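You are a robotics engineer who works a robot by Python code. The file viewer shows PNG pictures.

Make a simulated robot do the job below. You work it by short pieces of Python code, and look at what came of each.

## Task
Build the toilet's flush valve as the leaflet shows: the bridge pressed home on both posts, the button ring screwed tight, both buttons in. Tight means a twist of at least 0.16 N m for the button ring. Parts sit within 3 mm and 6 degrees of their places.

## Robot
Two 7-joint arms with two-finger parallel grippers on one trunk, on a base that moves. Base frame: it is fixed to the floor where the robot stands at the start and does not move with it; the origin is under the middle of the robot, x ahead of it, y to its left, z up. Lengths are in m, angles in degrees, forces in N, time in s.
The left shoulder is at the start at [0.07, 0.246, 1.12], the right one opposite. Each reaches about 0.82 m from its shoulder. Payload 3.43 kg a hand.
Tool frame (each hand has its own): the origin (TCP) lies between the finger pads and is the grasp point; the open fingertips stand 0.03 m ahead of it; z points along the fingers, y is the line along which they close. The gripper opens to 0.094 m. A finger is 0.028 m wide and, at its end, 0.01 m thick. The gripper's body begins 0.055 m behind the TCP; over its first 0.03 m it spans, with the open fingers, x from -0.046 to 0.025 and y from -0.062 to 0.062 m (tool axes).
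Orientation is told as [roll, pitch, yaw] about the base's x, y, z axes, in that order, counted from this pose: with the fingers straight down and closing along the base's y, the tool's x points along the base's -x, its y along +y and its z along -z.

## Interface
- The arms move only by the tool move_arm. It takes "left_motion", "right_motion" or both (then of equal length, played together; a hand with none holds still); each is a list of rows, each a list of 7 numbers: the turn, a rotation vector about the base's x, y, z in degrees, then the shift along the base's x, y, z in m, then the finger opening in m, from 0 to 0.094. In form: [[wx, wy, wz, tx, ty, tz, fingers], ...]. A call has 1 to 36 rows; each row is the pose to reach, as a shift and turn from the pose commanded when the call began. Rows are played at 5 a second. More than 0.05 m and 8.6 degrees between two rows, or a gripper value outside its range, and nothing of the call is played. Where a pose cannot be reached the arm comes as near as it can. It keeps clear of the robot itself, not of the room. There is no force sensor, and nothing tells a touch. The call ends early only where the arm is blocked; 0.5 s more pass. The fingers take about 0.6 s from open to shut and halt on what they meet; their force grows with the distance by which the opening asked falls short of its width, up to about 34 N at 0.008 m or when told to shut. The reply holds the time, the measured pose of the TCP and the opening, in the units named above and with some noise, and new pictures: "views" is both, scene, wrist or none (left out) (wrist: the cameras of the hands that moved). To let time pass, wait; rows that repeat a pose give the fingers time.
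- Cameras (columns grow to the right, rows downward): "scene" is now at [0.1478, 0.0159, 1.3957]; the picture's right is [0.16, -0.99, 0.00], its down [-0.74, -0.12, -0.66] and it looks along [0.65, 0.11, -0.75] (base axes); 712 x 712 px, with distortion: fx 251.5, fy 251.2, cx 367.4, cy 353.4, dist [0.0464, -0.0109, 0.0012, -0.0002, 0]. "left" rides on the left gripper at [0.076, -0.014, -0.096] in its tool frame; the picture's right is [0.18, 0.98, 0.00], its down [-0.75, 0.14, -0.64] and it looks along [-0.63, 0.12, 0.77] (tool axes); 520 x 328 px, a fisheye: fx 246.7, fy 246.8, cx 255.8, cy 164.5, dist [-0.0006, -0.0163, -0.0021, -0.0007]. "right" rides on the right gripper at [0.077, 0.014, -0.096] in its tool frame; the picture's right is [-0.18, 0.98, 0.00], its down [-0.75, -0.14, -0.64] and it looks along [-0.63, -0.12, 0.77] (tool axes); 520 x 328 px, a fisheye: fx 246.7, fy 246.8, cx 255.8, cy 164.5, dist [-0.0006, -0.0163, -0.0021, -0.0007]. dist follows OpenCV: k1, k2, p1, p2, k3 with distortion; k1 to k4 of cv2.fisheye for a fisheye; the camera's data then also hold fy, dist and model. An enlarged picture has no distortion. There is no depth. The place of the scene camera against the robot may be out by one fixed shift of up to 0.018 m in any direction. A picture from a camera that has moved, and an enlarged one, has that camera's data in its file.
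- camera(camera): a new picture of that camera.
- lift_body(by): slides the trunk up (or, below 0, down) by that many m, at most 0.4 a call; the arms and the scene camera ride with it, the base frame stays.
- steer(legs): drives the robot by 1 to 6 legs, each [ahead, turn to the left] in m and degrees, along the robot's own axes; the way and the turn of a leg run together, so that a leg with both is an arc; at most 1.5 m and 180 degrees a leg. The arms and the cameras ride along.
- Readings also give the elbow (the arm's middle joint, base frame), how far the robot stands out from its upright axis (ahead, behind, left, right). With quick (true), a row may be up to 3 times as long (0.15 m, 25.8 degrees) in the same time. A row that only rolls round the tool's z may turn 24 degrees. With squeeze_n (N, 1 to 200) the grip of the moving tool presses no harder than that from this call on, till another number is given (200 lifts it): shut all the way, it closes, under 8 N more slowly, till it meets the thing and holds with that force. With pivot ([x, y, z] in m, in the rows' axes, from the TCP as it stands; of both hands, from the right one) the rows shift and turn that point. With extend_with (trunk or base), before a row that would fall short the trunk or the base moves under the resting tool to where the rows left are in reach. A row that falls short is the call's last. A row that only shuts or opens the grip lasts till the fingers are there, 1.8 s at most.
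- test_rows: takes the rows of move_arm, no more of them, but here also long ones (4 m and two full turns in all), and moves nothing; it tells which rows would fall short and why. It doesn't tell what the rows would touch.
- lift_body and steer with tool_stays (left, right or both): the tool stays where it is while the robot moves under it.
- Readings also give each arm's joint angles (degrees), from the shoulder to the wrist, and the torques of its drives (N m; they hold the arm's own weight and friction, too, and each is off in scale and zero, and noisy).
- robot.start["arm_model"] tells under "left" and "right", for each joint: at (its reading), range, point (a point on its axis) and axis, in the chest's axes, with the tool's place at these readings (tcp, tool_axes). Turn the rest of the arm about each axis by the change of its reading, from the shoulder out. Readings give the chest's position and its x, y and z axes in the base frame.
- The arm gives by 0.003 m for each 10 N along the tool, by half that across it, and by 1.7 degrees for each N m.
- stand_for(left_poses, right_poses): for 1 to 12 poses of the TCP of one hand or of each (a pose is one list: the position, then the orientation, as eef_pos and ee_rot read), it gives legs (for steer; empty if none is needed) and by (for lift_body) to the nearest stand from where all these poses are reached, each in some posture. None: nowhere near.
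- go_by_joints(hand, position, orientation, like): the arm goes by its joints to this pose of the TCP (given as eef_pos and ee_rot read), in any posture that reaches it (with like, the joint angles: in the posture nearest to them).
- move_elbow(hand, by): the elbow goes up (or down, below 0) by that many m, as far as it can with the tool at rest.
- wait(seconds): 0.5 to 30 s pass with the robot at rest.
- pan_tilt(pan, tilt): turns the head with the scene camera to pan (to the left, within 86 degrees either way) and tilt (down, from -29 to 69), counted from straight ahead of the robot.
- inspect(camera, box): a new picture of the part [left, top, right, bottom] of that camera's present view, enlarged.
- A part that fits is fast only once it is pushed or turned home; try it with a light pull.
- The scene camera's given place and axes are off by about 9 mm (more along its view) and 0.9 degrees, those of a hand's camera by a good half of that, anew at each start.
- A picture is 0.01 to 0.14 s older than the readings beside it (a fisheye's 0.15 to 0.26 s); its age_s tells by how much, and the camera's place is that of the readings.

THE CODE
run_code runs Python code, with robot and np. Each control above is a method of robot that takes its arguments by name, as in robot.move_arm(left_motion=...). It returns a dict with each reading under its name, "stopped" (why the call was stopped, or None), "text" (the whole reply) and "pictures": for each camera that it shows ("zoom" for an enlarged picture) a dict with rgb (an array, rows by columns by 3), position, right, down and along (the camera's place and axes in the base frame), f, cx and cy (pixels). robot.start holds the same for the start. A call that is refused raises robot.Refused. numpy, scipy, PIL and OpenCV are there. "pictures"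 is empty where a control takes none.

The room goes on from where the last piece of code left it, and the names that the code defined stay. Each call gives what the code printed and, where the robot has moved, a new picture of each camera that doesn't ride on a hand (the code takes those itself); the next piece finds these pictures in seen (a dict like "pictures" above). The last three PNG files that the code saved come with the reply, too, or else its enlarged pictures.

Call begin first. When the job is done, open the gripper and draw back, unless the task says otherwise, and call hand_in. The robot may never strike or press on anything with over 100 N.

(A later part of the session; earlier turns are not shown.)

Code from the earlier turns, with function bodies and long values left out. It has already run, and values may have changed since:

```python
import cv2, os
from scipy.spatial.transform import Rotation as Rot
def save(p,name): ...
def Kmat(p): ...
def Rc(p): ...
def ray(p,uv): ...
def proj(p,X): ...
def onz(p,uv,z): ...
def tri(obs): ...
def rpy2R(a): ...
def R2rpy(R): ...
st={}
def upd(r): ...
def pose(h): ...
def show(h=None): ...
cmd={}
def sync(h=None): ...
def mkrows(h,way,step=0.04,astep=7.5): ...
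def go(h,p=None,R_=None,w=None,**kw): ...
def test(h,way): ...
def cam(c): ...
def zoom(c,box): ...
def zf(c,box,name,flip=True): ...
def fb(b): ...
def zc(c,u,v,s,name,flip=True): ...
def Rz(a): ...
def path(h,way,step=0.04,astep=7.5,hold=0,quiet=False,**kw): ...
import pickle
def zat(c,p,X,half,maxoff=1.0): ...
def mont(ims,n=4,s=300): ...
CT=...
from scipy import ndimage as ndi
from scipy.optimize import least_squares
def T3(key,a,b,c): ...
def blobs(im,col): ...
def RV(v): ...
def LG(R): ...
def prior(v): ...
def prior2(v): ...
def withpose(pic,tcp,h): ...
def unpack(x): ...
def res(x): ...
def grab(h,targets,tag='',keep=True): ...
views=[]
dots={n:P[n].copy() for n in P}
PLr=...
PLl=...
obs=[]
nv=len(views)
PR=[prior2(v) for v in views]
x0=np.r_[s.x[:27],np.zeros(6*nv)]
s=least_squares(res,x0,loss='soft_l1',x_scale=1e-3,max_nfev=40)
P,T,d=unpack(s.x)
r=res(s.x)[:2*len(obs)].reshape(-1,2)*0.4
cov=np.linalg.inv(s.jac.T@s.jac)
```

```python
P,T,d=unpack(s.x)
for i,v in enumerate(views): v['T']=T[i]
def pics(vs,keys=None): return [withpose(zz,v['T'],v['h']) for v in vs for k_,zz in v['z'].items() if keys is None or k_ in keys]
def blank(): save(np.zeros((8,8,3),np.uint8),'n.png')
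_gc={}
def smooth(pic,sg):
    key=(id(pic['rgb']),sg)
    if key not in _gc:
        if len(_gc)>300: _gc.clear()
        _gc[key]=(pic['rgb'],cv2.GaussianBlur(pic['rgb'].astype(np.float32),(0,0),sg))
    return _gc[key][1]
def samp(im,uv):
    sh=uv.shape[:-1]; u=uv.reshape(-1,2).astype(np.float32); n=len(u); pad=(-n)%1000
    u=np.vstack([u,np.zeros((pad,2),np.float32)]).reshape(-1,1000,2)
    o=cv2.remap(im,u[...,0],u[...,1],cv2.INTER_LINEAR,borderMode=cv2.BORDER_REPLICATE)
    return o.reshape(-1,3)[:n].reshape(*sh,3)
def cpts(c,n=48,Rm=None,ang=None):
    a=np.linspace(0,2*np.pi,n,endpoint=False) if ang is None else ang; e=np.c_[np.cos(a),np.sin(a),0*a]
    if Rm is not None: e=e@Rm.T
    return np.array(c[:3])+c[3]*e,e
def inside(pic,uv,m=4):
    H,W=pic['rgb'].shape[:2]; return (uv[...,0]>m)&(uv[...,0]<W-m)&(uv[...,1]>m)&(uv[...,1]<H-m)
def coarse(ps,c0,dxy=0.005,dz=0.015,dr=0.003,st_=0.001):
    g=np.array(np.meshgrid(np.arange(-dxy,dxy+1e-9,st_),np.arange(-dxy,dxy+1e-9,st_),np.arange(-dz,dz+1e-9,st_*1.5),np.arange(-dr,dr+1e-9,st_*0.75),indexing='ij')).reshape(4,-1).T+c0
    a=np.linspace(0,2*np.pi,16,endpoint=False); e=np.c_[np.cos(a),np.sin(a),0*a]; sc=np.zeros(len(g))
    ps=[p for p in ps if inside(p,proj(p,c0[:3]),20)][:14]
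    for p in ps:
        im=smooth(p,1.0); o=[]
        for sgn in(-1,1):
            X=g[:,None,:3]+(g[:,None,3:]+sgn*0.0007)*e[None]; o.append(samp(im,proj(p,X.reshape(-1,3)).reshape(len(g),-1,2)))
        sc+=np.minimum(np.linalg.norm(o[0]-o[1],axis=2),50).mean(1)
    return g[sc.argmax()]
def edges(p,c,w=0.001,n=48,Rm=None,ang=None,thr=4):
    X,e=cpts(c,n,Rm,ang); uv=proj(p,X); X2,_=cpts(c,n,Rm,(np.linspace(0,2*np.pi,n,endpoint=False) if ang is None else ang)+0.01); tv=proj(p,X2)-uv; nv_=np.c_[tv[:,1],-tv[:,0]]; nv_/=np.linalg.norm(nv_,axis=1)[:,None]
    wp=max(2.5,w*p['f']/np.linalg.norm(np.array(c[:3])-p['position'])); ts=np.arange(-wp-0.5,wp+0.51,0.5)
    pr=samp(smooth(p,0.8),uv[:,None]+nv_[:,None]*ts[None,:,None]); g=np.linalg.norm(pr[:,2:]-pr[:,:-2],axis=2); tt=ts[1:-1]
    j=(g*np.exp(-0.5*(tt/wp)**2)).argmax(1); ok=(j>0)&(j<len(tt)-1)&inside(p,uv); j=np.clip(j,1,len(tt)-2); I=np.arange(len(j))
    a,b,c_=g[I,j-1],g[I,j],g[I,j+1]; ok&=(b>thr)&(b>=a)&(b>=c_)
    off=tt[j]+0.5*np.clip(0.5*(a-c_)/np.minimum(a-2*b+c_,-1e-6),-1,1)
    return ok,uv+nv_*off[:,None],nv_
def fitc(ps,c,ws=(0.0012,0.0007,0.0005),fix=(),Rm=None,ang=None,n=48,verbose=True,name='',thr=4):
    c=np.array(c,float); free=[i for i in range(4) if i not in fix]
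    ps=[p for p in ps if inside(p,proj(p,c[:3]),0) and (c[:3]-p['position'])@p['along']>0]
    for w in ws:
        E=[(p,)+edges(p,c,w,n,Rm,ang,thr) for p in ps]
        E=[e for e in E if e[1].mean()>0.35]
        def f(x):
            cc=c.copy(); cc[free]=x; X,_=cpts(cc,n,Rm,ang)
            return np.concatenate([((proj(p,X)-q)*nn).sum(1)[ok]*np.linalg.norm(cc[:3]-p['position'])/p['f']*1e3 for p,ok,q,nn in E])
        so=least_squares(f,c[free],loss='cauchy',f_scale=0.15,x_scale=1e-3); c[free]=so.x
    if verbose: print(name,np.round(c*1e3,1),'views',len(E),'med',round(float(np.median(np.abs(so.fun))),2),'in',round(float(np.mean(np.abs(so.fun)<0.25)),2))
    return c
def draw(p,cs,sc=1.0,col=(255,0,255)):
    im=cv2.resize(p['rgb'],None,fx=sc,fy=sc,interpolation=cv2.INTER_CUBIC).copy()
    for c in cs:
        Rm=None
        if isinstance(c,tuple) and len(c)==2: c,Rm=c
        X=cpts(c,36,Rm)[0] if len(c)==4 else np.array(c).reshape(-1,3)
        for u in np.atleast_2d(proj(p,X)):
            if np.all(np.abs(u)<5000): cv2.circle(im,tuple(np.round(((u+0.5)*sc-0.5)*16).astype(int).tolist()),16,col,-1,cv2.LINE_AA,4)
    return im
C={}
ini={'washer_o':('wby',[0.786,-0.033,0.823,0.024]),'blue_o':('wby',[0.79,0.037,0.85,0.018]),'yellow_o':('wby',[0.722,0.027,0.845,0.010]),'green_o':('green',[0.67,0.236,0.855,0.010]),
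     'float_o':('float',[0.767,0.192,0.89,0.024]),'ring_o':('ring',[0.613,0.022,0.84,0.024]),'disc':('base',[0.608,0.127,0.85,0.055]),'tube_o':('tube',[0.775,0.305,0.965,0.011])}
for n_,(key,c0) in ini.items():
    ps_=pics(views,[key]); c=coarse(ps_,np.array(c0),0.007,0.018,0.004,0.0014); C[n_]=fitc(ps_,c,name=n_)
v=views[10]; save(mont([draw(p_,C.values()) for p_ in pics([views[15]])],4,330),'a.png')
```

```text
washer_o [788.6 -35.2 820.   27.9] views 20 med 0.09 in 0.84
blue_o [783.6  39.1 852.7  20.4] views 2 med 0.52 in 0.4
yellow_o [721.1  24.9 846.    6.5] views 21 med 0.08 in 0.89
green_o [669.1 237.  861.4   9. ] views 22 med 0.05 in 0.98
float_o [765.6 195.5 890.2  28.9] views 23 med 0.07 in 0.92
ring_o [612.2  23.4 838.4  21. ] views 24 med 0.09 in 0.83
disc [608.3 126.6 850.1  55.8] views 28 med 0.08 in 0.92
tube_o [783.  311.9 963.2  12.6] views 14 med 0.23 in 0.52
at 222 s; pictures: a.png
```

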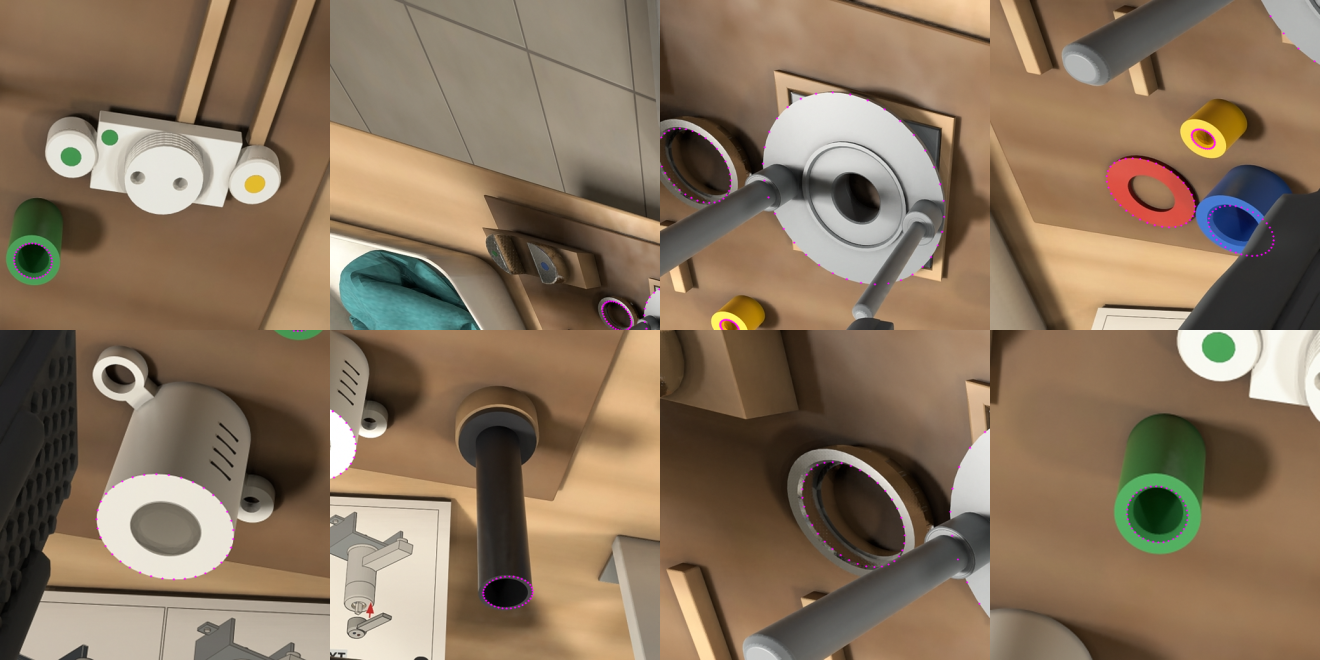

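```python
def rzscan(ps,xy,zr,rr,top=8,dz=0.0005,dr=0.00025,cap=30):
    zs=np.arange(zr[0],zr[1],dz); rs=np.arange(rr[0],rr[1],dr); a=np.linspace(0,2*np.pi,32,endpoint=False); sc=np.zeros((len(zs),len(rs)-2)); n=0
    X=np.zeros((len(zs),len(rs),32,3)); X[...,0]=xy[0]+rs[None,:,None]*np.cos(a); X[...,1]=xy[1]+rs[None,:,None]*np.sin(a); X[...,2]=zs[:,None,None]
    for p in ps:
        if not inside(p,proj(p,[xy[0],xy[1],np.mean(zr)]),10): continue
        o=samp(smooth(p,0.8),proj(p,X.reshape(-1,3)).reshape(len(zs),len(rs),32,2))
        sc+=np.minimum(np.linalg.norm(o[:,2:]-o[:,:-2],axis=3),cap).mean(2); n+=1
    sc/=n; sc2=sc-ndi.gaussian_filter(sc,(0.002/dz,0.001/dr)); mx=(sc2==ndi.maximum_filter(sc2,(7,5))); I=np.argwhere(mx); I=I[np.argsort(-sc2[mx])][:top]
    print('  (z,r,score):',[(round(zs[i]*1e3,1),round(rs[j+1]*1e3,2),round(float(sc2[i,j]),1)) for i,j in I].__repr__().replace('np.float64',''))
ps_=pics(views,['wby']); c=coarse(ps_,np.array([0.785,0.045,0.852,0.022]),0.007,0.012,0.004,0.0014); C['blue_o']=fitc(ps_,c,name='blue')
ps_=pics(views,['tube']); c=coarse(ps_,np.array([0.783,0.312,0.963,0.012]),0.003,0.005,0.002,0.0006); C['tube_o']=fitc(ps_,c,name='tube')
for n_,key,zr,rr in [('washer_o','wby',(0.812,0.826),(0.01,0.032)),('blue_o','wby',(0.812,0.86),(0.01,0.028)),('yellow_o','wby',(0.812,0.852),(0.003,0.016)),('green_o','green',(0.812,0.866),(0.004,0.016)),
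   ('float_o','float',(0.812,0.895),(0.01,0.034)),('ring_o','ring',(0.812,0.845),(0.012,0.03)),('disc','base',(0.83,0.86),(0.008,0.06)),('tube_o','tube',(0.812,0.97),(0.006,0.03))]:
    print(n_); rzscan(pics(views,[key]),C[n_][:2],zr,rr)
blank()
```

```text
blue [777.2  37.1 856.   23.5] views 19 med 0.08 in 0.91
tube [783.9 310.7 963.1  11.4] views 15 med 0.12 in 0.76
washer_o
  (z,r,score): [((820.0), (15.0), 8.8), ((820.5), (27.75), 8.3), ((817.5), (13.75), 4.4), ((818.0), (29.25), 3.9), ((812.0), (21.0), 1.3), ((812.0), (24.0), 1.3), ((822.5), (29.5), 1.2), ((812.0), (25.0), 1.2)]
blue_o
  (z,r,score): [((853.0), (14.5), 10.6), ((856.0), (23.5), 10.3), ((856.0), (16.75), 9.7), ((816.0), (23.5), 4.0), ((859.5), (20.25), 2.2), ((852.0), (20.75), 1.7), ((849.0), (18.0), 1.5), ((843.5), (23.75), 1.4)]
yellow_o
  (z,r,score): [((846.0), (12.75), 12.1), ((846.0), (6.75), 11.2), ((844.0), (5.0), 10.0), ((816.0), (13.0), 5.6), ((851.5), (9.5), 1.9), ((833.0), (13.25), 1.7), ((841.0), (10.5), 1.3), ((827.0), (3.25), 1.1)]
green_o
  (z,r,score): [((861.5), (13.0), 15.0), ((861.5), (9.0), 13.1), ((859.0), (7.5), 12.3), ((816.5), (13.0), 6.3), ((835.5), (13.25), 1.9), ((841.0), (13.25), 1.9), ((846.0), (13.25), 1.9), ((838.0), (13.25), 1.8)]
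float_o
  (z,r,score): [((890.0), (28.75), 13.1), ((890.5), (15.25), 12.5), ((817.0), (29.25), 3.6), ((887.5), (13.25), 2.3), ((887.0), (16.75), 2.2), ((826.5), (29.25), 2.1), ((894.5), (26.25), 1.8), ((864.0), (29.25), 1.7)]
ring_o
  (z,r,score): [((840.0), (26.0), 13.0), ((840.0), (22.0), 10.4), ((838.5), (21.0), 8.9), ((828.0), (19.0), 5.2), ((827.0), (21.25), 3.8), ((828.0), (26.0), 3.8), ((818.0), (19.0), 2.0), ((822.5), (25.25), 1.9)]
disc
  (z,r,score): [((850.0), (55.75), 11.2), ((850.5), (15.5), 8.9), ((848.0), (14.5), 8.5), ((853.0), (30.0), 8.2), ((853.5), (31.75), 7.6), ((850.0), (28.5), 6.9), ((856.0), (32.75), 1.9), ((854.5), (13.25), 1.5)]
tube_o
  (z,r,score): [((963.0), (11.25), 8.1), ((963.0), (14.0), 5.2), ((841.5), (25.0), 4.2), ((837.0), (25.0), 4.1), ((841.5), (14.0), 3.5), ((836.5), (27.0), 3.4), ((964.5), (12.5), 2.5), ((816.5), (27.0), 2.2)]
at 222 s; pictures: n.png
```

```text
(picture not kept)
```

```python
C['tube_o']=fitc(pics(views,['tube']),[*C['tube_o'][:3],0.014],name='tube_o')
C['flange']=fitc(pics(views,['tube']),[*C['tube_o'][:2],0.8415,0.025],name='flange')
C['ring_i']=C['ring_o']; C['ring_o']=fitc(pics(views,['ring']),[*C['ring_o'][:2],0.840,0.026],name='ring_o')
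C['green_i']=C['green_o']; C['green_o']=fitc(pics(views,['green']),[*C['green_o'][:3],0.013],name='green_o')
C['yellow_i']=C['yellow_o']; C['yellow_o']=fitc(pics(views,['wby']),[*C['yellow_o'][:3],0.0128],name='yellow_o')
C['hole']=fitc(pics(views,['base']),[*C['disc'][:3],0.0155],name='hole')
C['rim']=fitc(pics(views,['base']),[*C['disc'][:2],0.853,0.030],name='rim')
ap=pics(views)
for n_,c0 in {'thick':[0.606,0.082,1.002,0.005],'thin':[0.611,0.172,1.002,0.0035]}.items():
    ps_=[p_ for p_ in ap if inside(p_,proj(p_,c0[:3]),25) and (np.array(c0[:3])-p_['position'])@p_['along']>0]
    c=coarse(ps_[::2],np.array(c0),0.005,0.008,0.0016,0.0007); C[n_]=fitc(ps_,c,name=n_); rzscan(ps_,C[n_][:2],(0.985,1.012),(0.0015,0.01),5)
    rzscan(pics(views,['base']),C[n_][:2],(0.845,0.90),(0.003,0.014),5)
save(mont([draw(p_,[C['thick'],C['thin']]) for p_ in pics([views[16],views[19],views[24]],['base'])],3,440),'a.png')
save(mont([p_ for p_ in pics([views[21],views[22],views[26]],['float'])],3,440),'b.png')
```

```text
tube_o [783.9 310.8 963.1  13.9] views 14 med 0.12 in 0.74
flange [783.9 310.8 841.1  24.9] views 18 med 0.09 in 0.8
ring_o [612.2  23.4 840.1  26. ] views 24 med 0.07 in 0.96
green_o [669.  237.  861.3  13. ] views 23 med 0.04 in 0.98
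yellow_o [721.1  25.  846.   13. ] views 22 med 0.07 in 0.92
hole [608.2 126.7 850.4  15.5] views 26 med 0.08 in 0.89
rim [608.3 126.6 853.   29.9] views 27 med 0.07 in 0.92
thick [606.9  81.8 999.9   5. ] views 17 med 0.11 in 0.77
  (z,r,score): [((997.5), (6.75), 9.0), ((999.5), (5.0), 7.9), ((987.0), (7.25), 2.1), ((991.0), (7.25), 2.0), ((988.5), (2.0), 1.0)]
  (z,r,score): [((878.0), (10.0), 7.0), ((878.5), (7.0), 4.7), ((850.0), (10.0), 3.6), ((856.5), (10.25), 2.3), ((898.0), (7.25), 2.2)]
thin [609.6 171.4 997.1   4.5] views 29 med 0.11 in 0.76
  (z,r,score): [((997.0), (4.5), 8.5), ((1000.0), (2.5), 6.7), ((988.5), (4.75), 2.8), ((1005.0), (2.75), 0.7), ((1012.0), (5.25), 0.7)]
  (z,r,score): [((878.5), (10.0), 7.5), ((850.5), (10.0), 4.9), ((878.5), (4.5), 4.5), ((878.0), (6.75), 2.6), ((888.0), (4.75), 2.3)]
at 222 s; pictures: a.png, b.png
```

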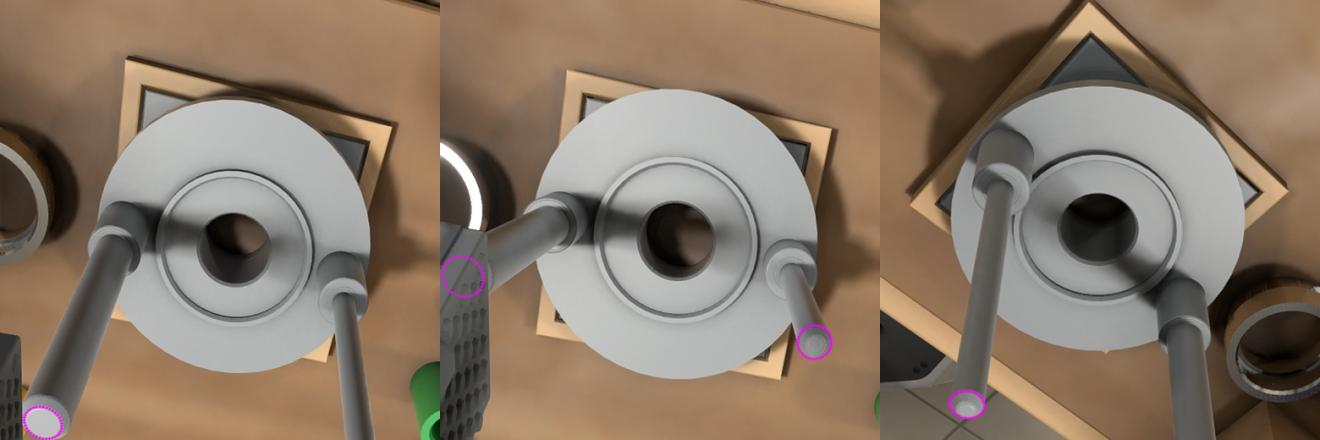

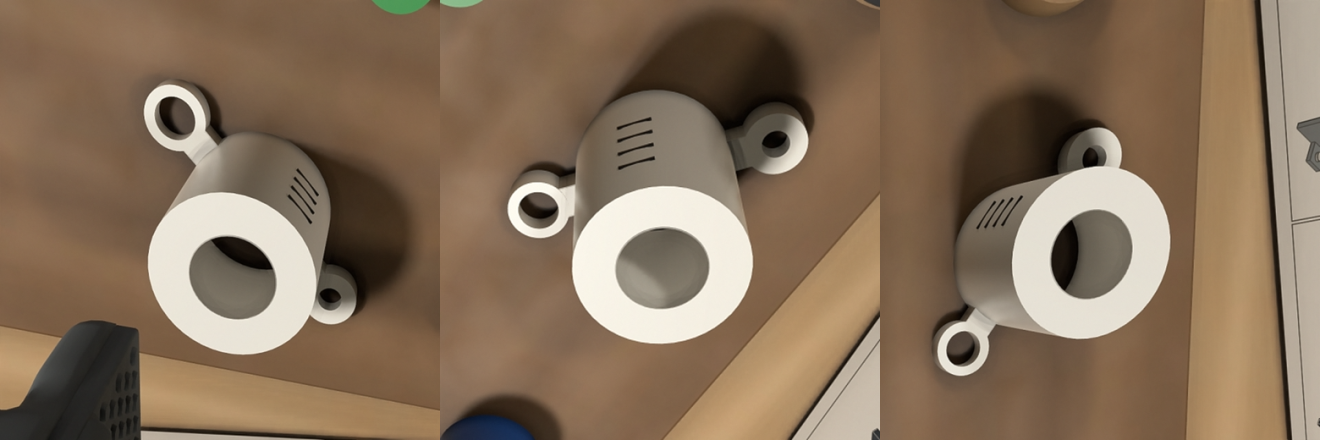

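```python
k=520/440
fp=pics([views[21],views[22],views[26]],['float'])
e1=tri([(fp[0],(176*k,117*k)),(fp[1],(99*k,205*k)),(fp[2],(81*k,350*k))]); e2=tri([(fp[0],(331*k,297*k)),(fp[1],(336*k,143*k)),(fp[2],(212*k,160*k))]); print(e1,e2)
fa=pics(views,['float'])
for n_,e in(('earB',e1[0]),('earS',e2[0])):
    c=coarse(fa,np.r_[e,0.0125],0.002,0.003,0.002,0.0006); C[n_]=fitc(fa,c,name=n_); rzscan(fa,C[n_][:2],(0.812,0.835),(0.003,0.016),5)
ba=pics(views,['bridge'])
for n_ in('bg','by'):
    print(n_,P[n_]); rzscan(ba,P[n_][:2],(0.812,0.842),(0.003,0.016),5)
c0=np.r_[(P['bg']+P['by'])[:2]/2,0.847,0.018]
c=coarse(ba,c0,0.002,0.008,0.003,0.0006); C['boss']=fitc(ba,c,name='boss'); rzscan(ba,C['boss'][:2],(0.825,0.855),(0.012,0.024),5)
save(mont(pics([views[i] for i in(13,15,22,24,25,28)],['bridge']),3,440),'a.png')
save(mont(pics([views[i] for i in(0,2,8,10,23,25)],['buttons']),3,440),'b.png')
```

```text
(array([0.7367, 0.161 , 0.8199]), array([0.9688, 0.6957, 0.2739])) (array([0.7964, 0.2285, 0.8243]), array([0.4088, 0.1862, 0.552 ]))
earB [735.2 161.3 815.8  10.5] views 18 med 0.18 in 0.65
  (z,r,score): [((826.5), (7.25), 5.8), ((826.5), (11.0), 4.9), ((818.5), (8.0), 3.1), ((815.0), (10.0), 3.0), ((823.0), (9.5), 1.6)]
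earS [794.  229.5 821.2  10.9] views 3 med 0.16 in 0.72
  (z,r,score): [((826.0), (3.25), 1.7), ((828.5), (10.5), 1.3), ((829.0), (4.75), 1.2), ((818.5), (10.25), 1.1), ((824.0), (8.0), 1.0)]
bg [0.6266 0.2476 0.8332]
  (z,r,score): [((833.0), (5.0), 12.9), ((830.0), (11.75), 5.7), ((835.5), (11.25), 3.2), ((824.0), (15.0), 2.2), ((821.5), (14.25), 1.8)]
by [0.6218 0.3372 0.8353]
  (z,r,score): [((835.0), (4.75), 11.9), ((833.5), (11.25), 4.8), ((835.0), (12.25), 4.5), ((833.0), (13.5), 1.4), ((825.5), (15.0), 1.2)]
boss [624.8 292.6 838.7  19.4] views 25 med 0.21 in 0.57
  (z,r,score): [((839.0), (19.25), 6.0), ((845.0), (17.5), 3.2), ((846.0), (16.75), 3.1), ((834.0), (18.75), 1.3), ((831.0), (18.0), 1.2)]
at 222 s; pictures: a.png, b.png
```

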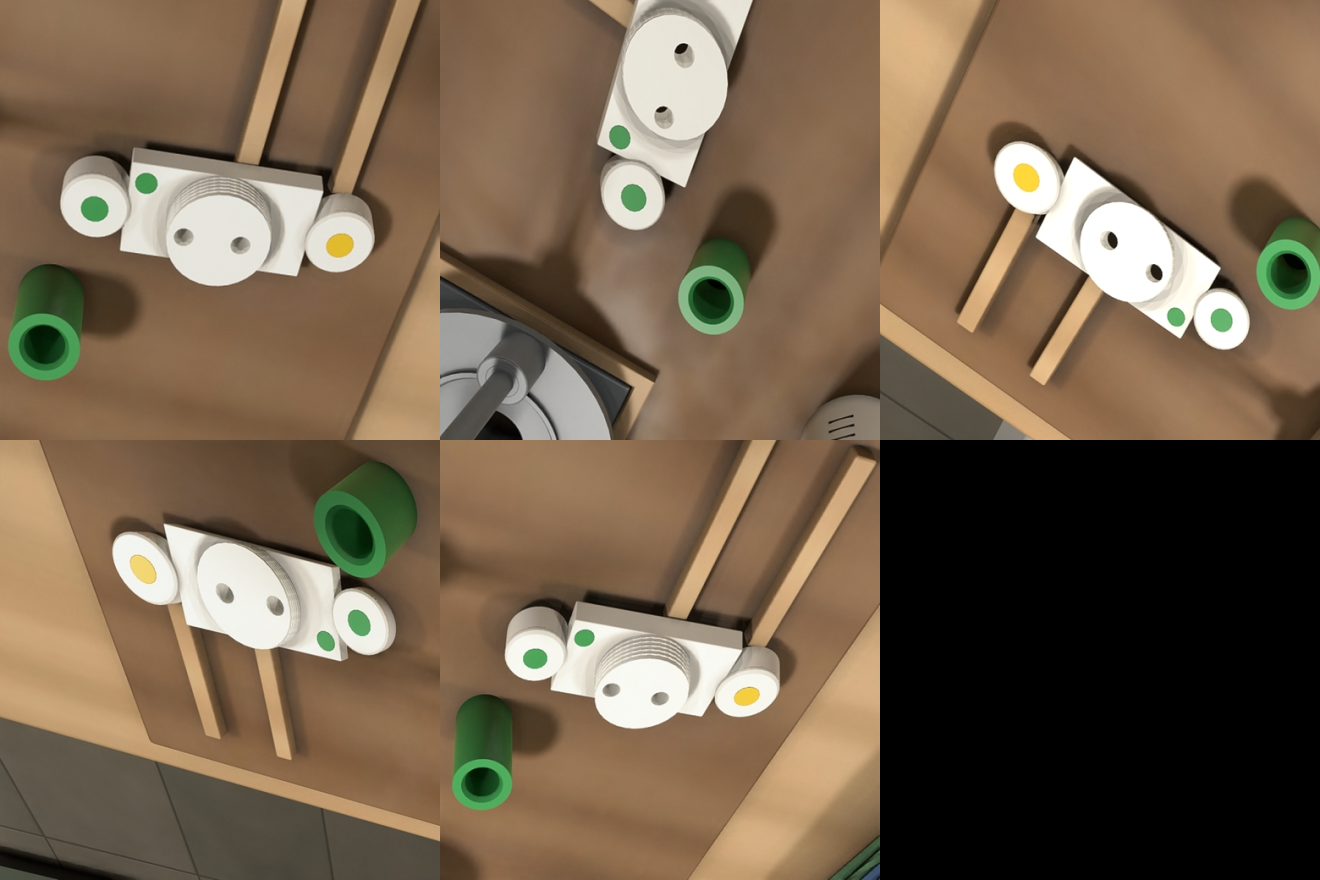

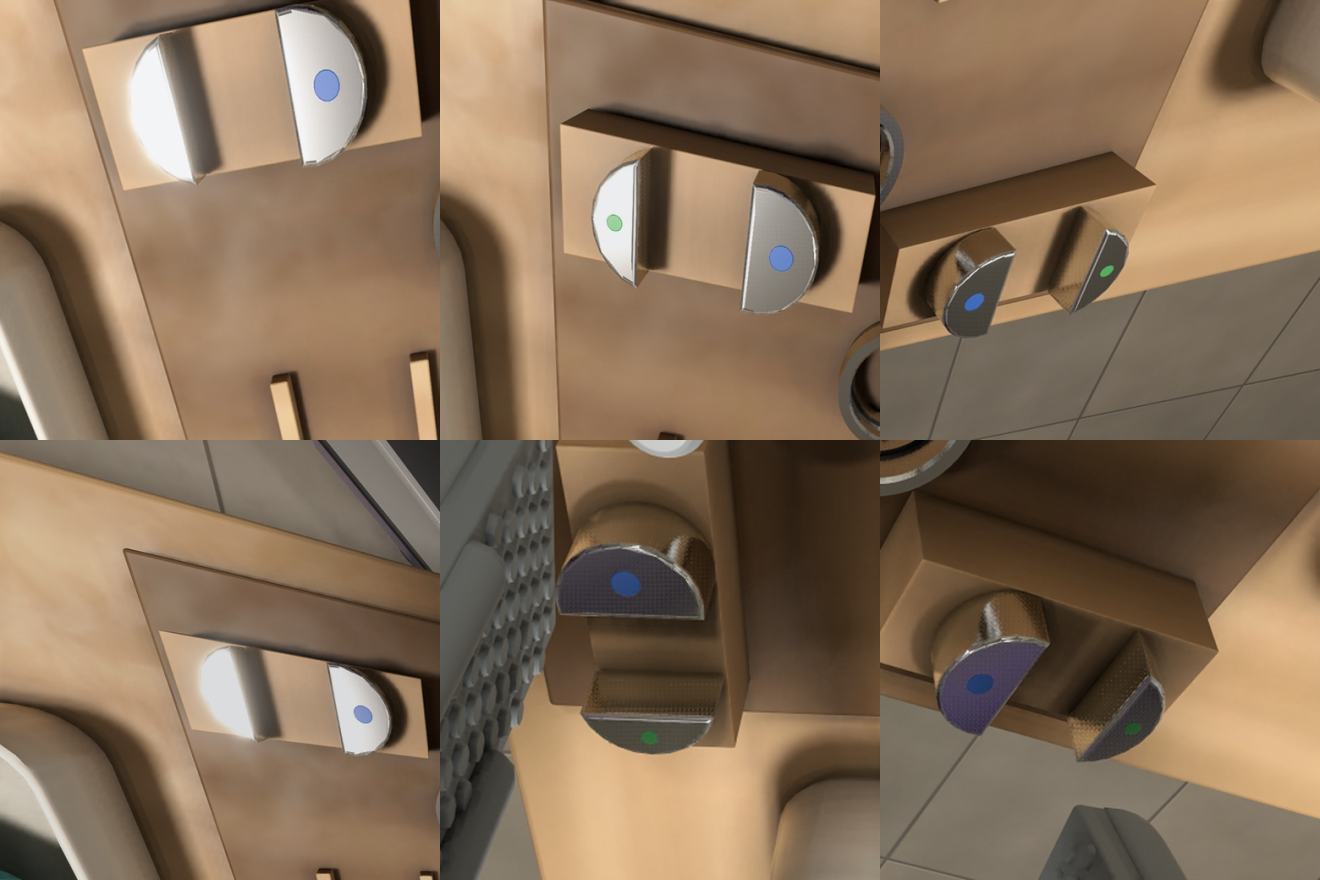

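```python
def ortho(p,O,ex,ey,xr,yr,res=0.0004,grid=0.01):
    xs=np.arange(xr[0],xr[1],res); ys=np.arange(yr[1],yr[0],-res)
    X=np.array(O)+xs[None,:,None]*np.array(ex)+ys[:,None,None]*np.array(ey)
    uv=proj(p,X.reshape(-1,3)).reshape(len(ys),len(xs),2).astype(np.float32)
    im=cv2.remap(p['rgb'],uv[...,0],uv[...,1],cv2.INTER_CUBIC).copy(); ov=im.copy()
    if grid:
        for g in np.arange(np.ceil(xr[0]/grid-1e-6),xr[1]/grid):
            u=int(round((g*grid-xr[0])/res)); cv2.line(ov,(u,0),(u,len(ys)),(255,0,0) if g==0 else (0,255,255),1); 
            if g%2==0: cv2.putText(im,'%d'%round(g*grid*1e3),(u+1,12),0,0.4,(255,255,0),1); cv2.putText(ov,'%d'%round(g*grid*1e3),(u+1,12),0,0.4,(255,255,0),1)
        for g in np.arange(np.ceil(yr[0]/grid-1e-6),yr[1]/grid):
            u=int(round((yr[1]-g*grid)/res)); cv2.line(ov,(0,u),(len(xs),u),(255,0,0) if g==0 else (0,255,255),1)
            if g%2==0: cv2.putText(im,'%d'%round(g*grid*1e3),(1,u-1),0,0.4,(255,255,0),1); cv2.putText(ov,'%d'%round(g*grid*1e3),(1,u-1),0,0.4,(255,255,0),1)
        im=cv2.addWeighted(im,0.72,ov,0.28,0)
    return im
def look(h,X,half,wait=True):
    if wait: upd(robot.wait(seconds=0.7))
    p=cam(h); v={'h':h,'full':p,'cmd':cmd[h],'read':pose(h)}; T_=prior2(v); pc=withpose(p,T_,h)
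    zz=zat(h,pc,X,half); q=withpose(zz,T_,h); q['T']=T_; q['h']=h; return q
go('right',[0.62,-0.05,1.12],[0,0,0],0.056)
test('left',[([0.62,0.25,1.20],[0,-55,-90],None)])
go('left',[0.62,0.25,1.20],[0,-55,-90])
g1=look('left',[0.62,-0.05,1.20],0.14); pr_,Rr=pose('right')
a=ortho(g1,pr_,Rr[:,0],-Rr[:,2],(-0.09,0.13),(-0.04,0.22))
go('right',None,[0,0,90]); g2=look('left',[0.62,-0.05,1.20],0.14); pr_,Rr=pose('right')
b=ortho(g2,pr_,Rr[:,1],-Rr[:,2],(-0.10,0.10),(-0.04,0.22))
save(np.hstack([a,b]),'a.png')
```

```text
right at [ 0.6175 -0.0487  1.1193] [-0.4, 0.0, -0.2] w 0.0559 err mm [-2.5  1.3 -0.7] deg [-0.4  0.  -0.2]
9 every row is in reach
left at [0.6196 0.2504 1.2   ] [0.3, -55.1, -90.0] w 0.0938 err mm [-0.4  0.4  0. ] deg [-0.1 -0.2  0.2]
right at [ 0.6197 -0.0493  1.1204] [0.0, -0.1, 89.9] w 0.0559 err mm [-0.3  0.7  0.4] deg [ 0.1 -0.  -0.1]
at 231 s; pictures: scene, a.png
```

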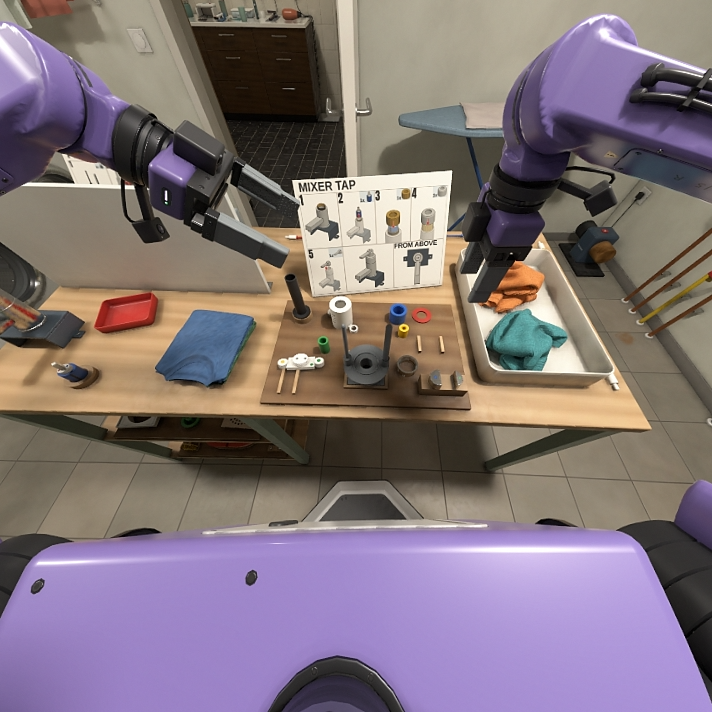

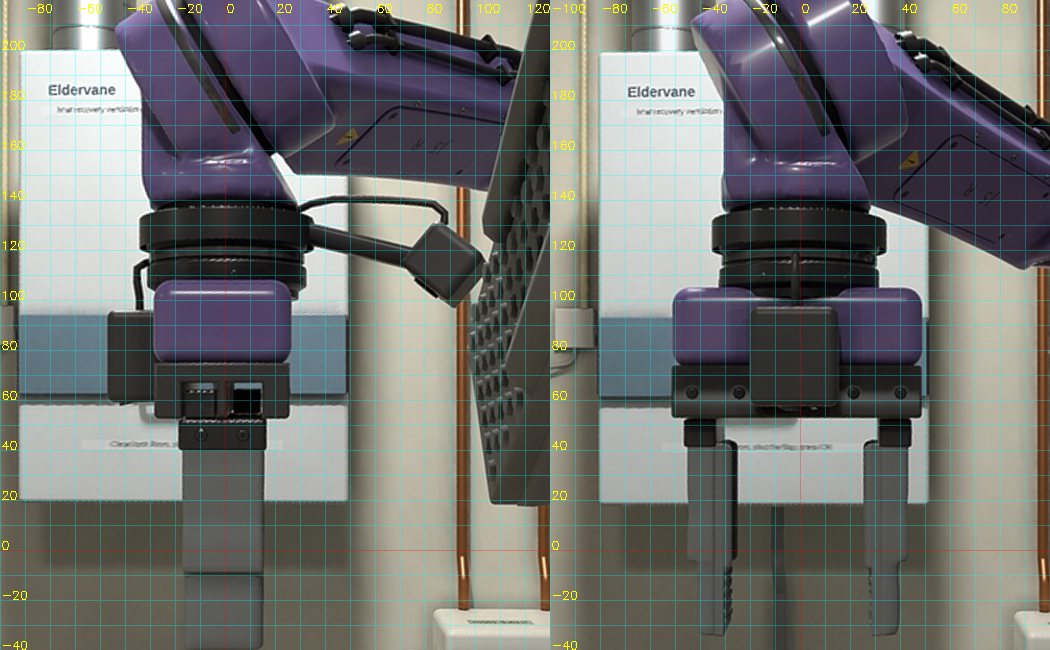

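```python
def featpts(p,F,R_,t,n=40):
    # F: list of ('c',xyz,r,mode) circles about local z, ('s',xy,z0,z1,r) silhouettes, ('l',p0,p1) lines ; returns local points and local tangents
    cl=R_.T@(p['position']-t); Xs=[];Ts=[]
    for f in F:
        if f[0]=='c':
            m=max(16,int(n*min(1.5,f[2]/0.02))); a=np.linspace(0,2*np.pi,m,endpoint=False); e=np.c_[np.cos(a),np.sin(a),0*a]; X=np.array(f[1])+f[2]*e; tt=np.c_[-e[:,1],e[:,0],0*a]
            vv=cl-X; vv[:,2]=0; dd=(vv*e).sum(1)/np.linalg.norm(vv,axis=1); mode=f[3] if len(f)>3 else 'all'
            if mode=='top': mode='all' if cl[2]>f[1][2] else 'near'
            if mode=='bot': mode='all' if cl[2]<f[1][2] else 'near'
            k_={'all':dd>-2,'near':dd>0.05,'far':dd<-0.05}[mode]; Xs.append(X[k_]); Ts.append(tt[k_])
        elif f[0]=='s':
            vv=cl[:2]-np.array(f[1]); D=np.linalg.norm(vv)
            if D<f[4]*1.2: continue
            a0=np.arctan2(vv[1],vv[0]); da=np.arccos(f[4]/D); zs=np.linspace(f[2],f[3],max(6,int(abs(f[3]-f[2])/0.003)))
            for a in(a0-da,a0+da):
                Xs.append(np.c_[0*zs+f[1][0]+f[4]*np.cos(a),0*zs+f[1][1]+f[4]*np.sin(a),zs]); Ts.append(np.tile([0,0,1.],(len(zs),1)))
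        else:
            a,b=np.array(f[1]),np.array(f[2]); L_=np.linalg.norm(b-a); u=np.linspace(0.08,0.92,max(5,int(L_/0.0025)))[:,None]; Xs.append(a+u*(b-a)); Ts.append(np.tile((b-a)/L_,(len(u),1)))
    return np.vstack(Xs),np.vstack(Ts)
def search(p,X,Tn,w,thr=4):
    uv=proj(p,X); tv=proj(p,X+Tn*1e-4)-uv; nn=np.c_[tv[:,1],-tv[:,0]]; nn/=np.linalg.norm(nn,axis=1)[:,None]+1e-12
    sc=p['f']/np.median((X-p['position'])@p['along']); wp=max(2.5,w*sc); ts=np.arange(-wp-0.5,wp+0.51,0.5)
    pr=samp(smooth(p,1.0),uv[:,None]+nn[:,None]*ts[None,:,None]); g=np.linalg.norm(pr[:,2:]-pr[:,:-2],axis=2); tt=ts[1:-1]
    j=(g*np.exp(-0.5*(tt/wp)**2)).argmax(1); ok=(j>0)&(j<len(tt)-1)&inside(p,uv); j=np.clip(j,1,len(tt)-2); I=np.arange(len(j))
    a,b,c_=g[I,j-1],g[I,j],g[I,j+1]; ok&=(b>thr)
    off=tt[j]+0.5*np.clip(0.5*(a-c_)/np.minimum(a-2*b+c_,-1e-6),-1,1)
    return ok,uv+nn*off[:,None],nn,sc
def fitobj(ps,F,R_,t,sig=(3,3,3,2,2,2),ws=(0.002,0.0012,0.0007,0.0005),name='',thr=4,verbose=True):
    # sig: prior sd in mm / deg along world axes
    R_=np.array(R_,float); t=np.array(t,float); sg=np.r_[np.array(sig[:3])*1e-3,np.radians(sig[3:])]+1e-9; x=np.zeros(6)
    for w in ws:
        Rk,tk=RV(x[3:]*sg[3:])@R_,t+x[:3]*sg[:3]; E=[]
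        for p in ps:
            Xl,Tl=featpts(p,F,Rk,tk); ok,q,nn,sc=search(p,Xl@Rk.T+tk,Tl@Rk.T,w,thr)
            if ok.sum()>3: E.append((p,Xl[ok],q[ok],nn[ok],sc))
        s0=max(0.12e-3,w/6)
        def f(x,raw=False):
            Rk,tk=RV(x[3:]*sg[3:])@R_,t+x[:3]*sg[:3]
            r=np.concatenate([((proj(p,Xl@Rk.T+tk)-q)*nn).sum(1)/sc for p,Xl,q,nn,sc in E])
            if raw: return r
            return np.r_[np.sign(r)*np.sqrt(np.log1p((r/s0)**2))*0.5,x]
        so=least_squares(f,x); x=so.x
    r=np.abs(f(x,True))*1e3; sd=np.sqrt(np.diag(np.linalg.inv(so.jac.T@so.jac)))*sg
    if verbose: print(name,'d mm',np.round(x[:3]*sg[:3]*1e3,2),'deg',np.round(np.degrees(x[3:]*sg[3:]),2),'sd',np.round(np.r_[sd[:3]*1e3,np.degrees(sd[3:])],2),'n',len(r),'in',round(float(np.mean(r<0.2)),2))
    return RV(x[3:]*sg[3:])@R_,t+x[:3]*sg[:3]
def drawF(p,objs,sc=1.0):
    im=cv2.resize(p['rgb'],None,fx=sc,fy=sc,interpolation=cv2.INTER_CUBIC).copy()
    for (F,R_,t),col in zip(objs,[(255,0,255),(0,255,0),(0,255,255),(255,255,0)]*3):
        Xl,_=featpts(p,F,np.array(R_),np.array(t))
        for u in proj(p,Xl@np.array(R_).T+t):
            if np.all(np.abs(u)<5000): cv2.circle(im,tuple(np.round(((u+0.5)*sc-0.5)*16).astype(int).tolist()),14,col,-1,cv2.LINE_AA,4)
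    return im
I3=np.eye(3)
# base model, origin at the seat's centre, local +y toward the thin post
FB=[('c',(0,0,0),0.0558,'top'),('c',(0,0,0.0004),0.0155),('c',(0,0,0.003),0.030),('c',(0,0,0.003),0.032),
    ('c',(0,0.045,0.0283),0.010,'near'),('c',(0,-0.045,0.0283),0.010,'near'),('s',(0,0.045),0.035,0.145,0.0045),('s',(0,-0.045),0.035,0.145,0.007),('c',(0,-0.045,0.15),0.005),('c',(0,0.045,0.15),0.0025)]
RB,tB=fitobj(pics(views,['base']),FB,Rz(-1.73),[0.6083,0.1266,0.850],name='base'); print(tB,Rot.from_matrix(RB).as_euler('xyz',degrees=True))
b=ortho(g2,pr_-0.014*Rr[:,0],Rr[:,1],-Rr[:,2],(-0.06,0.06),(-0.04,0.06),res=0.00015,grid=0.005); save(b,'a.png')
```

```text
base d mm [-0.03  0.02  0.  ] deg [ 0.03 -0.   -0.09] sd [0.01 0.01 0.02 0.01 0.01 0.01] n 8885 in 0.67
[0.6083 0.1266 0.85  ] [ 0.0286 -0.0004 -1.8248]
at 231 s; pictures: a.png
```

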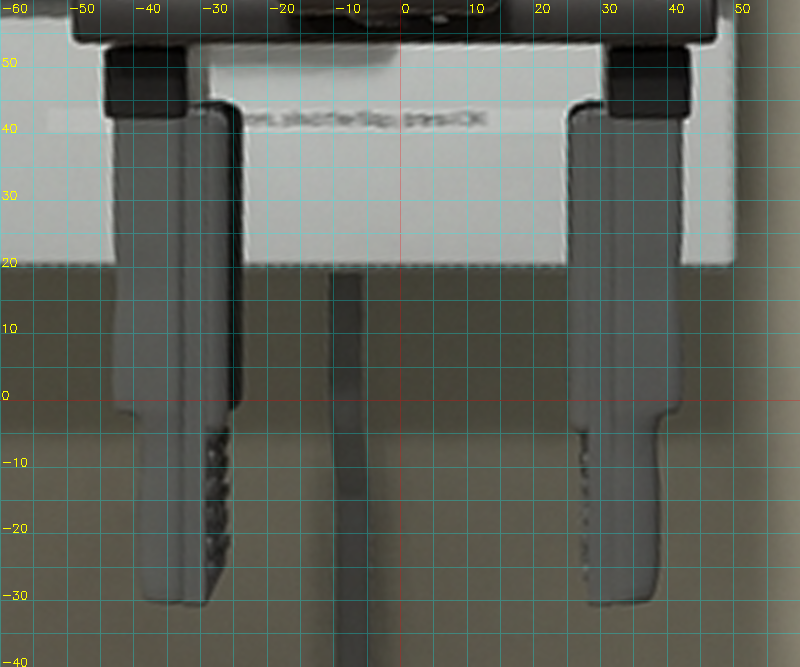

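```python
go('left',[0.62,0.42,1.15],[0,-55,-90])
W=C['washer_o'][:3].copy(); PSI=53.2
go('right',[0.72,-0.04,1.05],[0,0,PSI],0.072)
go('right',[W[0],W[1],0.93]); go('right',[W[0],W[1],0.862],step=0.02); show('right')
FW=[('c',(0,0,0.004),0.028,'top'),('c',(0,0,0.004),0.015)]
q=look('right',W,0.05); Rw,tw=fitobj([q],FW,I3,W-[0,0,0.004],sig=(2,2,2,0,0,0),name='washer')
print('washer rel TCP',(tw-q['T'][0])*1e3)
save(drawF(q,[(FW,Rw,tw)],1.5),'a.png')
```

```text
left at [0.6207 0.4204 1.149 ] [0.2, -55.2, -89.8] w 0.0938 err mm [ 0.7  0.4 -1. ] deg [-0.2 -0.1  0.4]
right at [ 0.7217 -0.0384  1.0499] [-0.3, 0.2, 53.3] w 0.072 err mm [ 1.7  1.6 -0.1] deg [-0.3 -0.1  0.1]
right at [ 0.7896 -0.0344  0.9305] [-0.3, 0.2, 53.3] w 0.072 err mm [1.  0.8 0.5] deg [-0.3 -0.1  0.1]
right at [ 0.7883 -0.0347  0.8618] [-0.3, 0.1, 53.3] w 0.072 err mm [-0.3  0.5 -0.2] deg [-0.3 -0.2  0.1]
right [0.7883, -0.0347, 0.8618] [-0.3, 0.1, 53.3] 0.072 J [96.0, 24.7, 63.1, 64.0, -49.7, -84.1, 7.4]
washer d mm [-0.58  0.56 -0.3 ] deg [0. 0. 0.] sd [0.07 0.07 0.17 0.   0.   0.  ] n 86 in 1.0
washer rel TCP [ -0.1782  -0.0468 -46.1837]
at 238 s; pictures: scene, a.png
```

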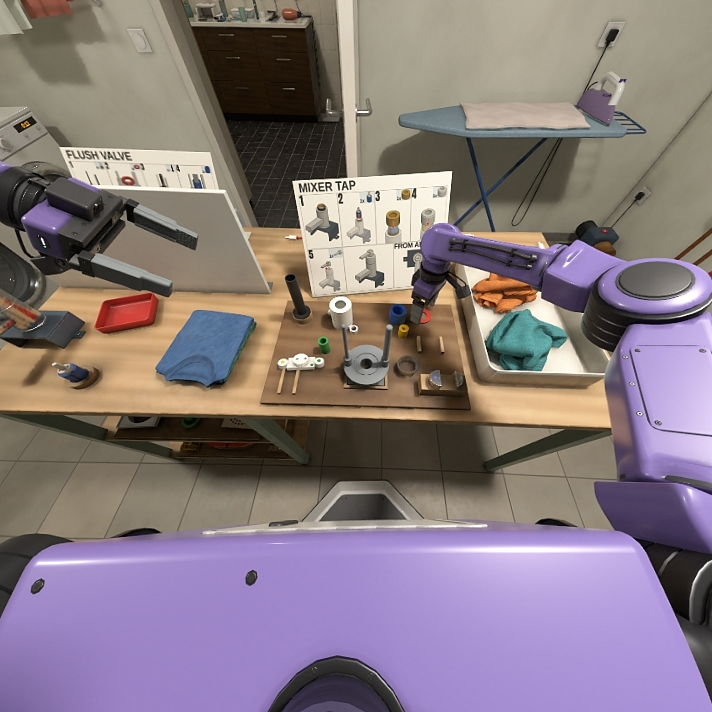

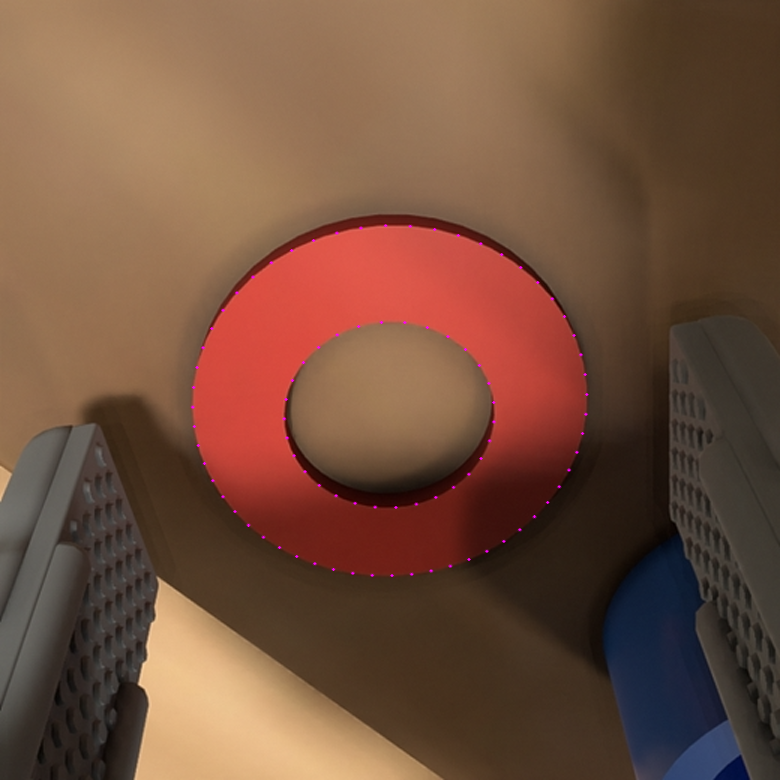

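```python
def rel(h,d,R_=None,w=None,**kw): return go(h,cmd[h][0]+np.array(d,float),R_,w,**kw)
def intool(q,R_,t):
    T_=q['T']; return T_[1].T@R_,T_[1].T@(t-T_[0])
def tq(h): return np.array(st[h+'_joint torques'])
rel('right',[0,0,-0.0152],w=0.066,step=0.005,hold=1); print(st['right_elbow'])
q=look('right',W,0.05); Rw,tw=fitobj([q],FW,I3,W-[0,0,0.004],sig=(2,2,2,0,0,0),name='washer'); print('washer rel TCP',(tw-q['T'][0])*1e3)
go('right',w=0.0,squeeze_n=15,hold=3)
rel('right',[0,0,0.03],step=0.01)
q=look('right',tw+[0,0,0.03],0.05); Rw,tw=fitobj([q],FW,I3,tw+[0,0,0.03],sig=(2,2,2,3,3,0),name='washer'); HW=intool(q,Rw,tw); print('in tool',HW[1]*1e3,HW[0][:,2])
save(drawF(q,[(FW,Rw,tw)],1.5),'a.png')
```

```text
right at [ 0.79   -0.0346  0.8466] [-0.3, 0.1, 53.3] w 0.0664 err mm [ 1.4  0.6 -0.2] deg [-0.3 -0.2  0.1]
[0.5126, -0.1959, 1.146]
washer d mm [ 0.11 -0.03 -0.93] deg [0. 0. 0.] sd [0.07 0.08 0.16 0.   0.   0.  ] n 86 in 1.0
washer rel TCP [ -0.7165  -0.5623 -31.4651]
right at [ 0.7897 -0.0342  0.8464] [-0.3, 0.1, 53.3] w 0.0547 err mm [ 1.1  1.  -0.4] deg [-0.3 -0.2  0.1]
right at [ 0.7889 -0.0352  0.8771] [-0.3, 0.1, 53.3] w 0.0547 err mm [ 0.3 -0.   0.3] deg [-0.3 -0.2  0.1]
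washer d mm [-1.11 -0.04  0.85] deg [ 0.09 -0.09  0.  ] sd [0.15 0.15 0.32 0.35 0.35 0.  ] n 84 in 0.92
in tool [ 0.9499  0.4258 31.4025] [ 0.0033 -0.0047 -1.    ]
at 244 s; pictures: scene, a.png
```

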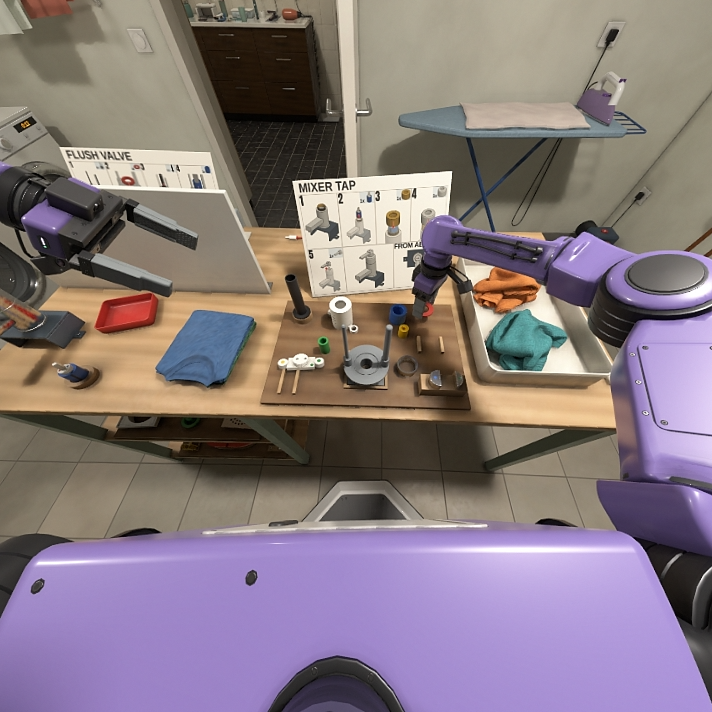

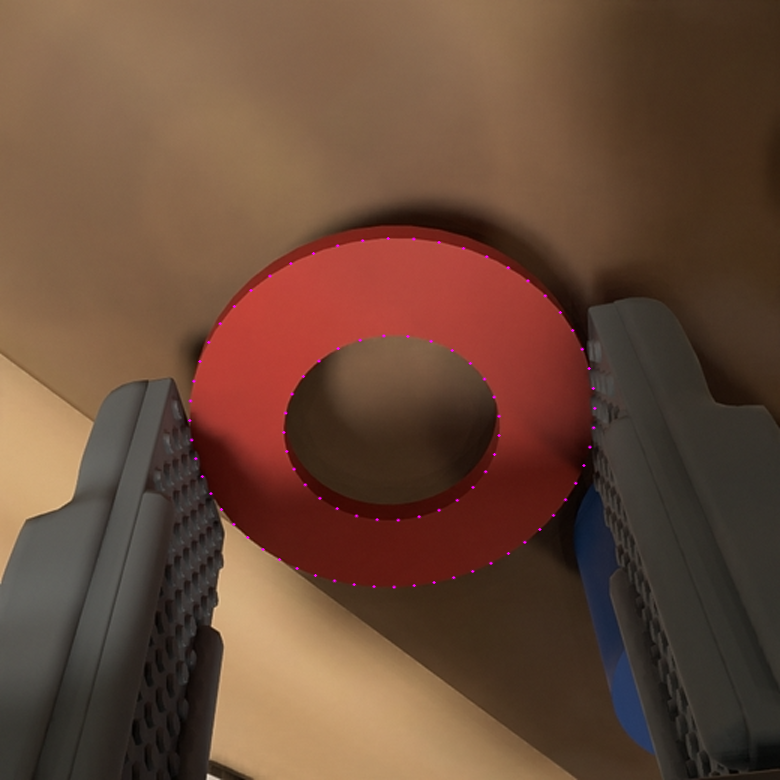

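```python
def locate(h,F=None,half=0.075,X=None,sig=(2,2,2,0.1,0.1,0.1),verbose=True):
    # returns picture and the apparent pose of the base in that picture
    q=look(h,tB if X is None else X,half); R_,t=fitobj([q],FB if F is None else F,RB,tB,sig=sig,name='base',verbose=verbose); return q,R_,t
go('right',[W[0]-0.03,W[1],1.07]); go('right',[tB[0],tB[1],1.07])
go('left',[0.60,0.37,1.02],[0,-40,-90])
q,Rb,tb=locate('right'); print('seat rel TCP',(tb-q['T'][0])*1e3); show('right'); print(st['right_elbow'])
ql=look('left',[0.608,0.127,0.96],0.14)
save(np.hstack([drawF(q,[(FB,Rb,tb)],1.25),drawF(ql,[(FB,RB,tB)],1.25)[::-1,::-1]]),'a.png')
```

```text
right at [ 0.7566 -0.0344  1.0693] [-0.3, 0.1, 53.3] w 0.0547 err mm [-2.   0.8 -0.7] deg [-0.3 -0.2  0.1]
right at [0.6086 0.1273 1.0709] [-0.3, 0.1, 53.3] w 0.0547 err mm [0.3 0.7 0.9] deg [-0.3 -0.2  0.1]
left at [0.6004 0.3716 1.0198] [0.1, -40.1, -90.1] w 0.0938 err mm [ 0.4  1.6 -0.2] deg [-0.1 -0.1 -0. ]
base d mm [ 0.1   0.44 -1.11] deg [-0.06  0.07  0.02] sd [0.04 0.04 0.2  0.02 0.03 0.06] n 317 in 0.79
seat rel TCP [  -0.3611   -0.7218 -221.4286]
right [0.6081, 0.1279, 1.0701] [-0.3, 0.1, 53.3] 0.0547 J [128.3, 19.4, 68.6, 97.9, -26.0, -96.1, 45.1]
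[0.4715, -0.1731, 1.3026]
at 250 s; pictures: scene, a.png
```

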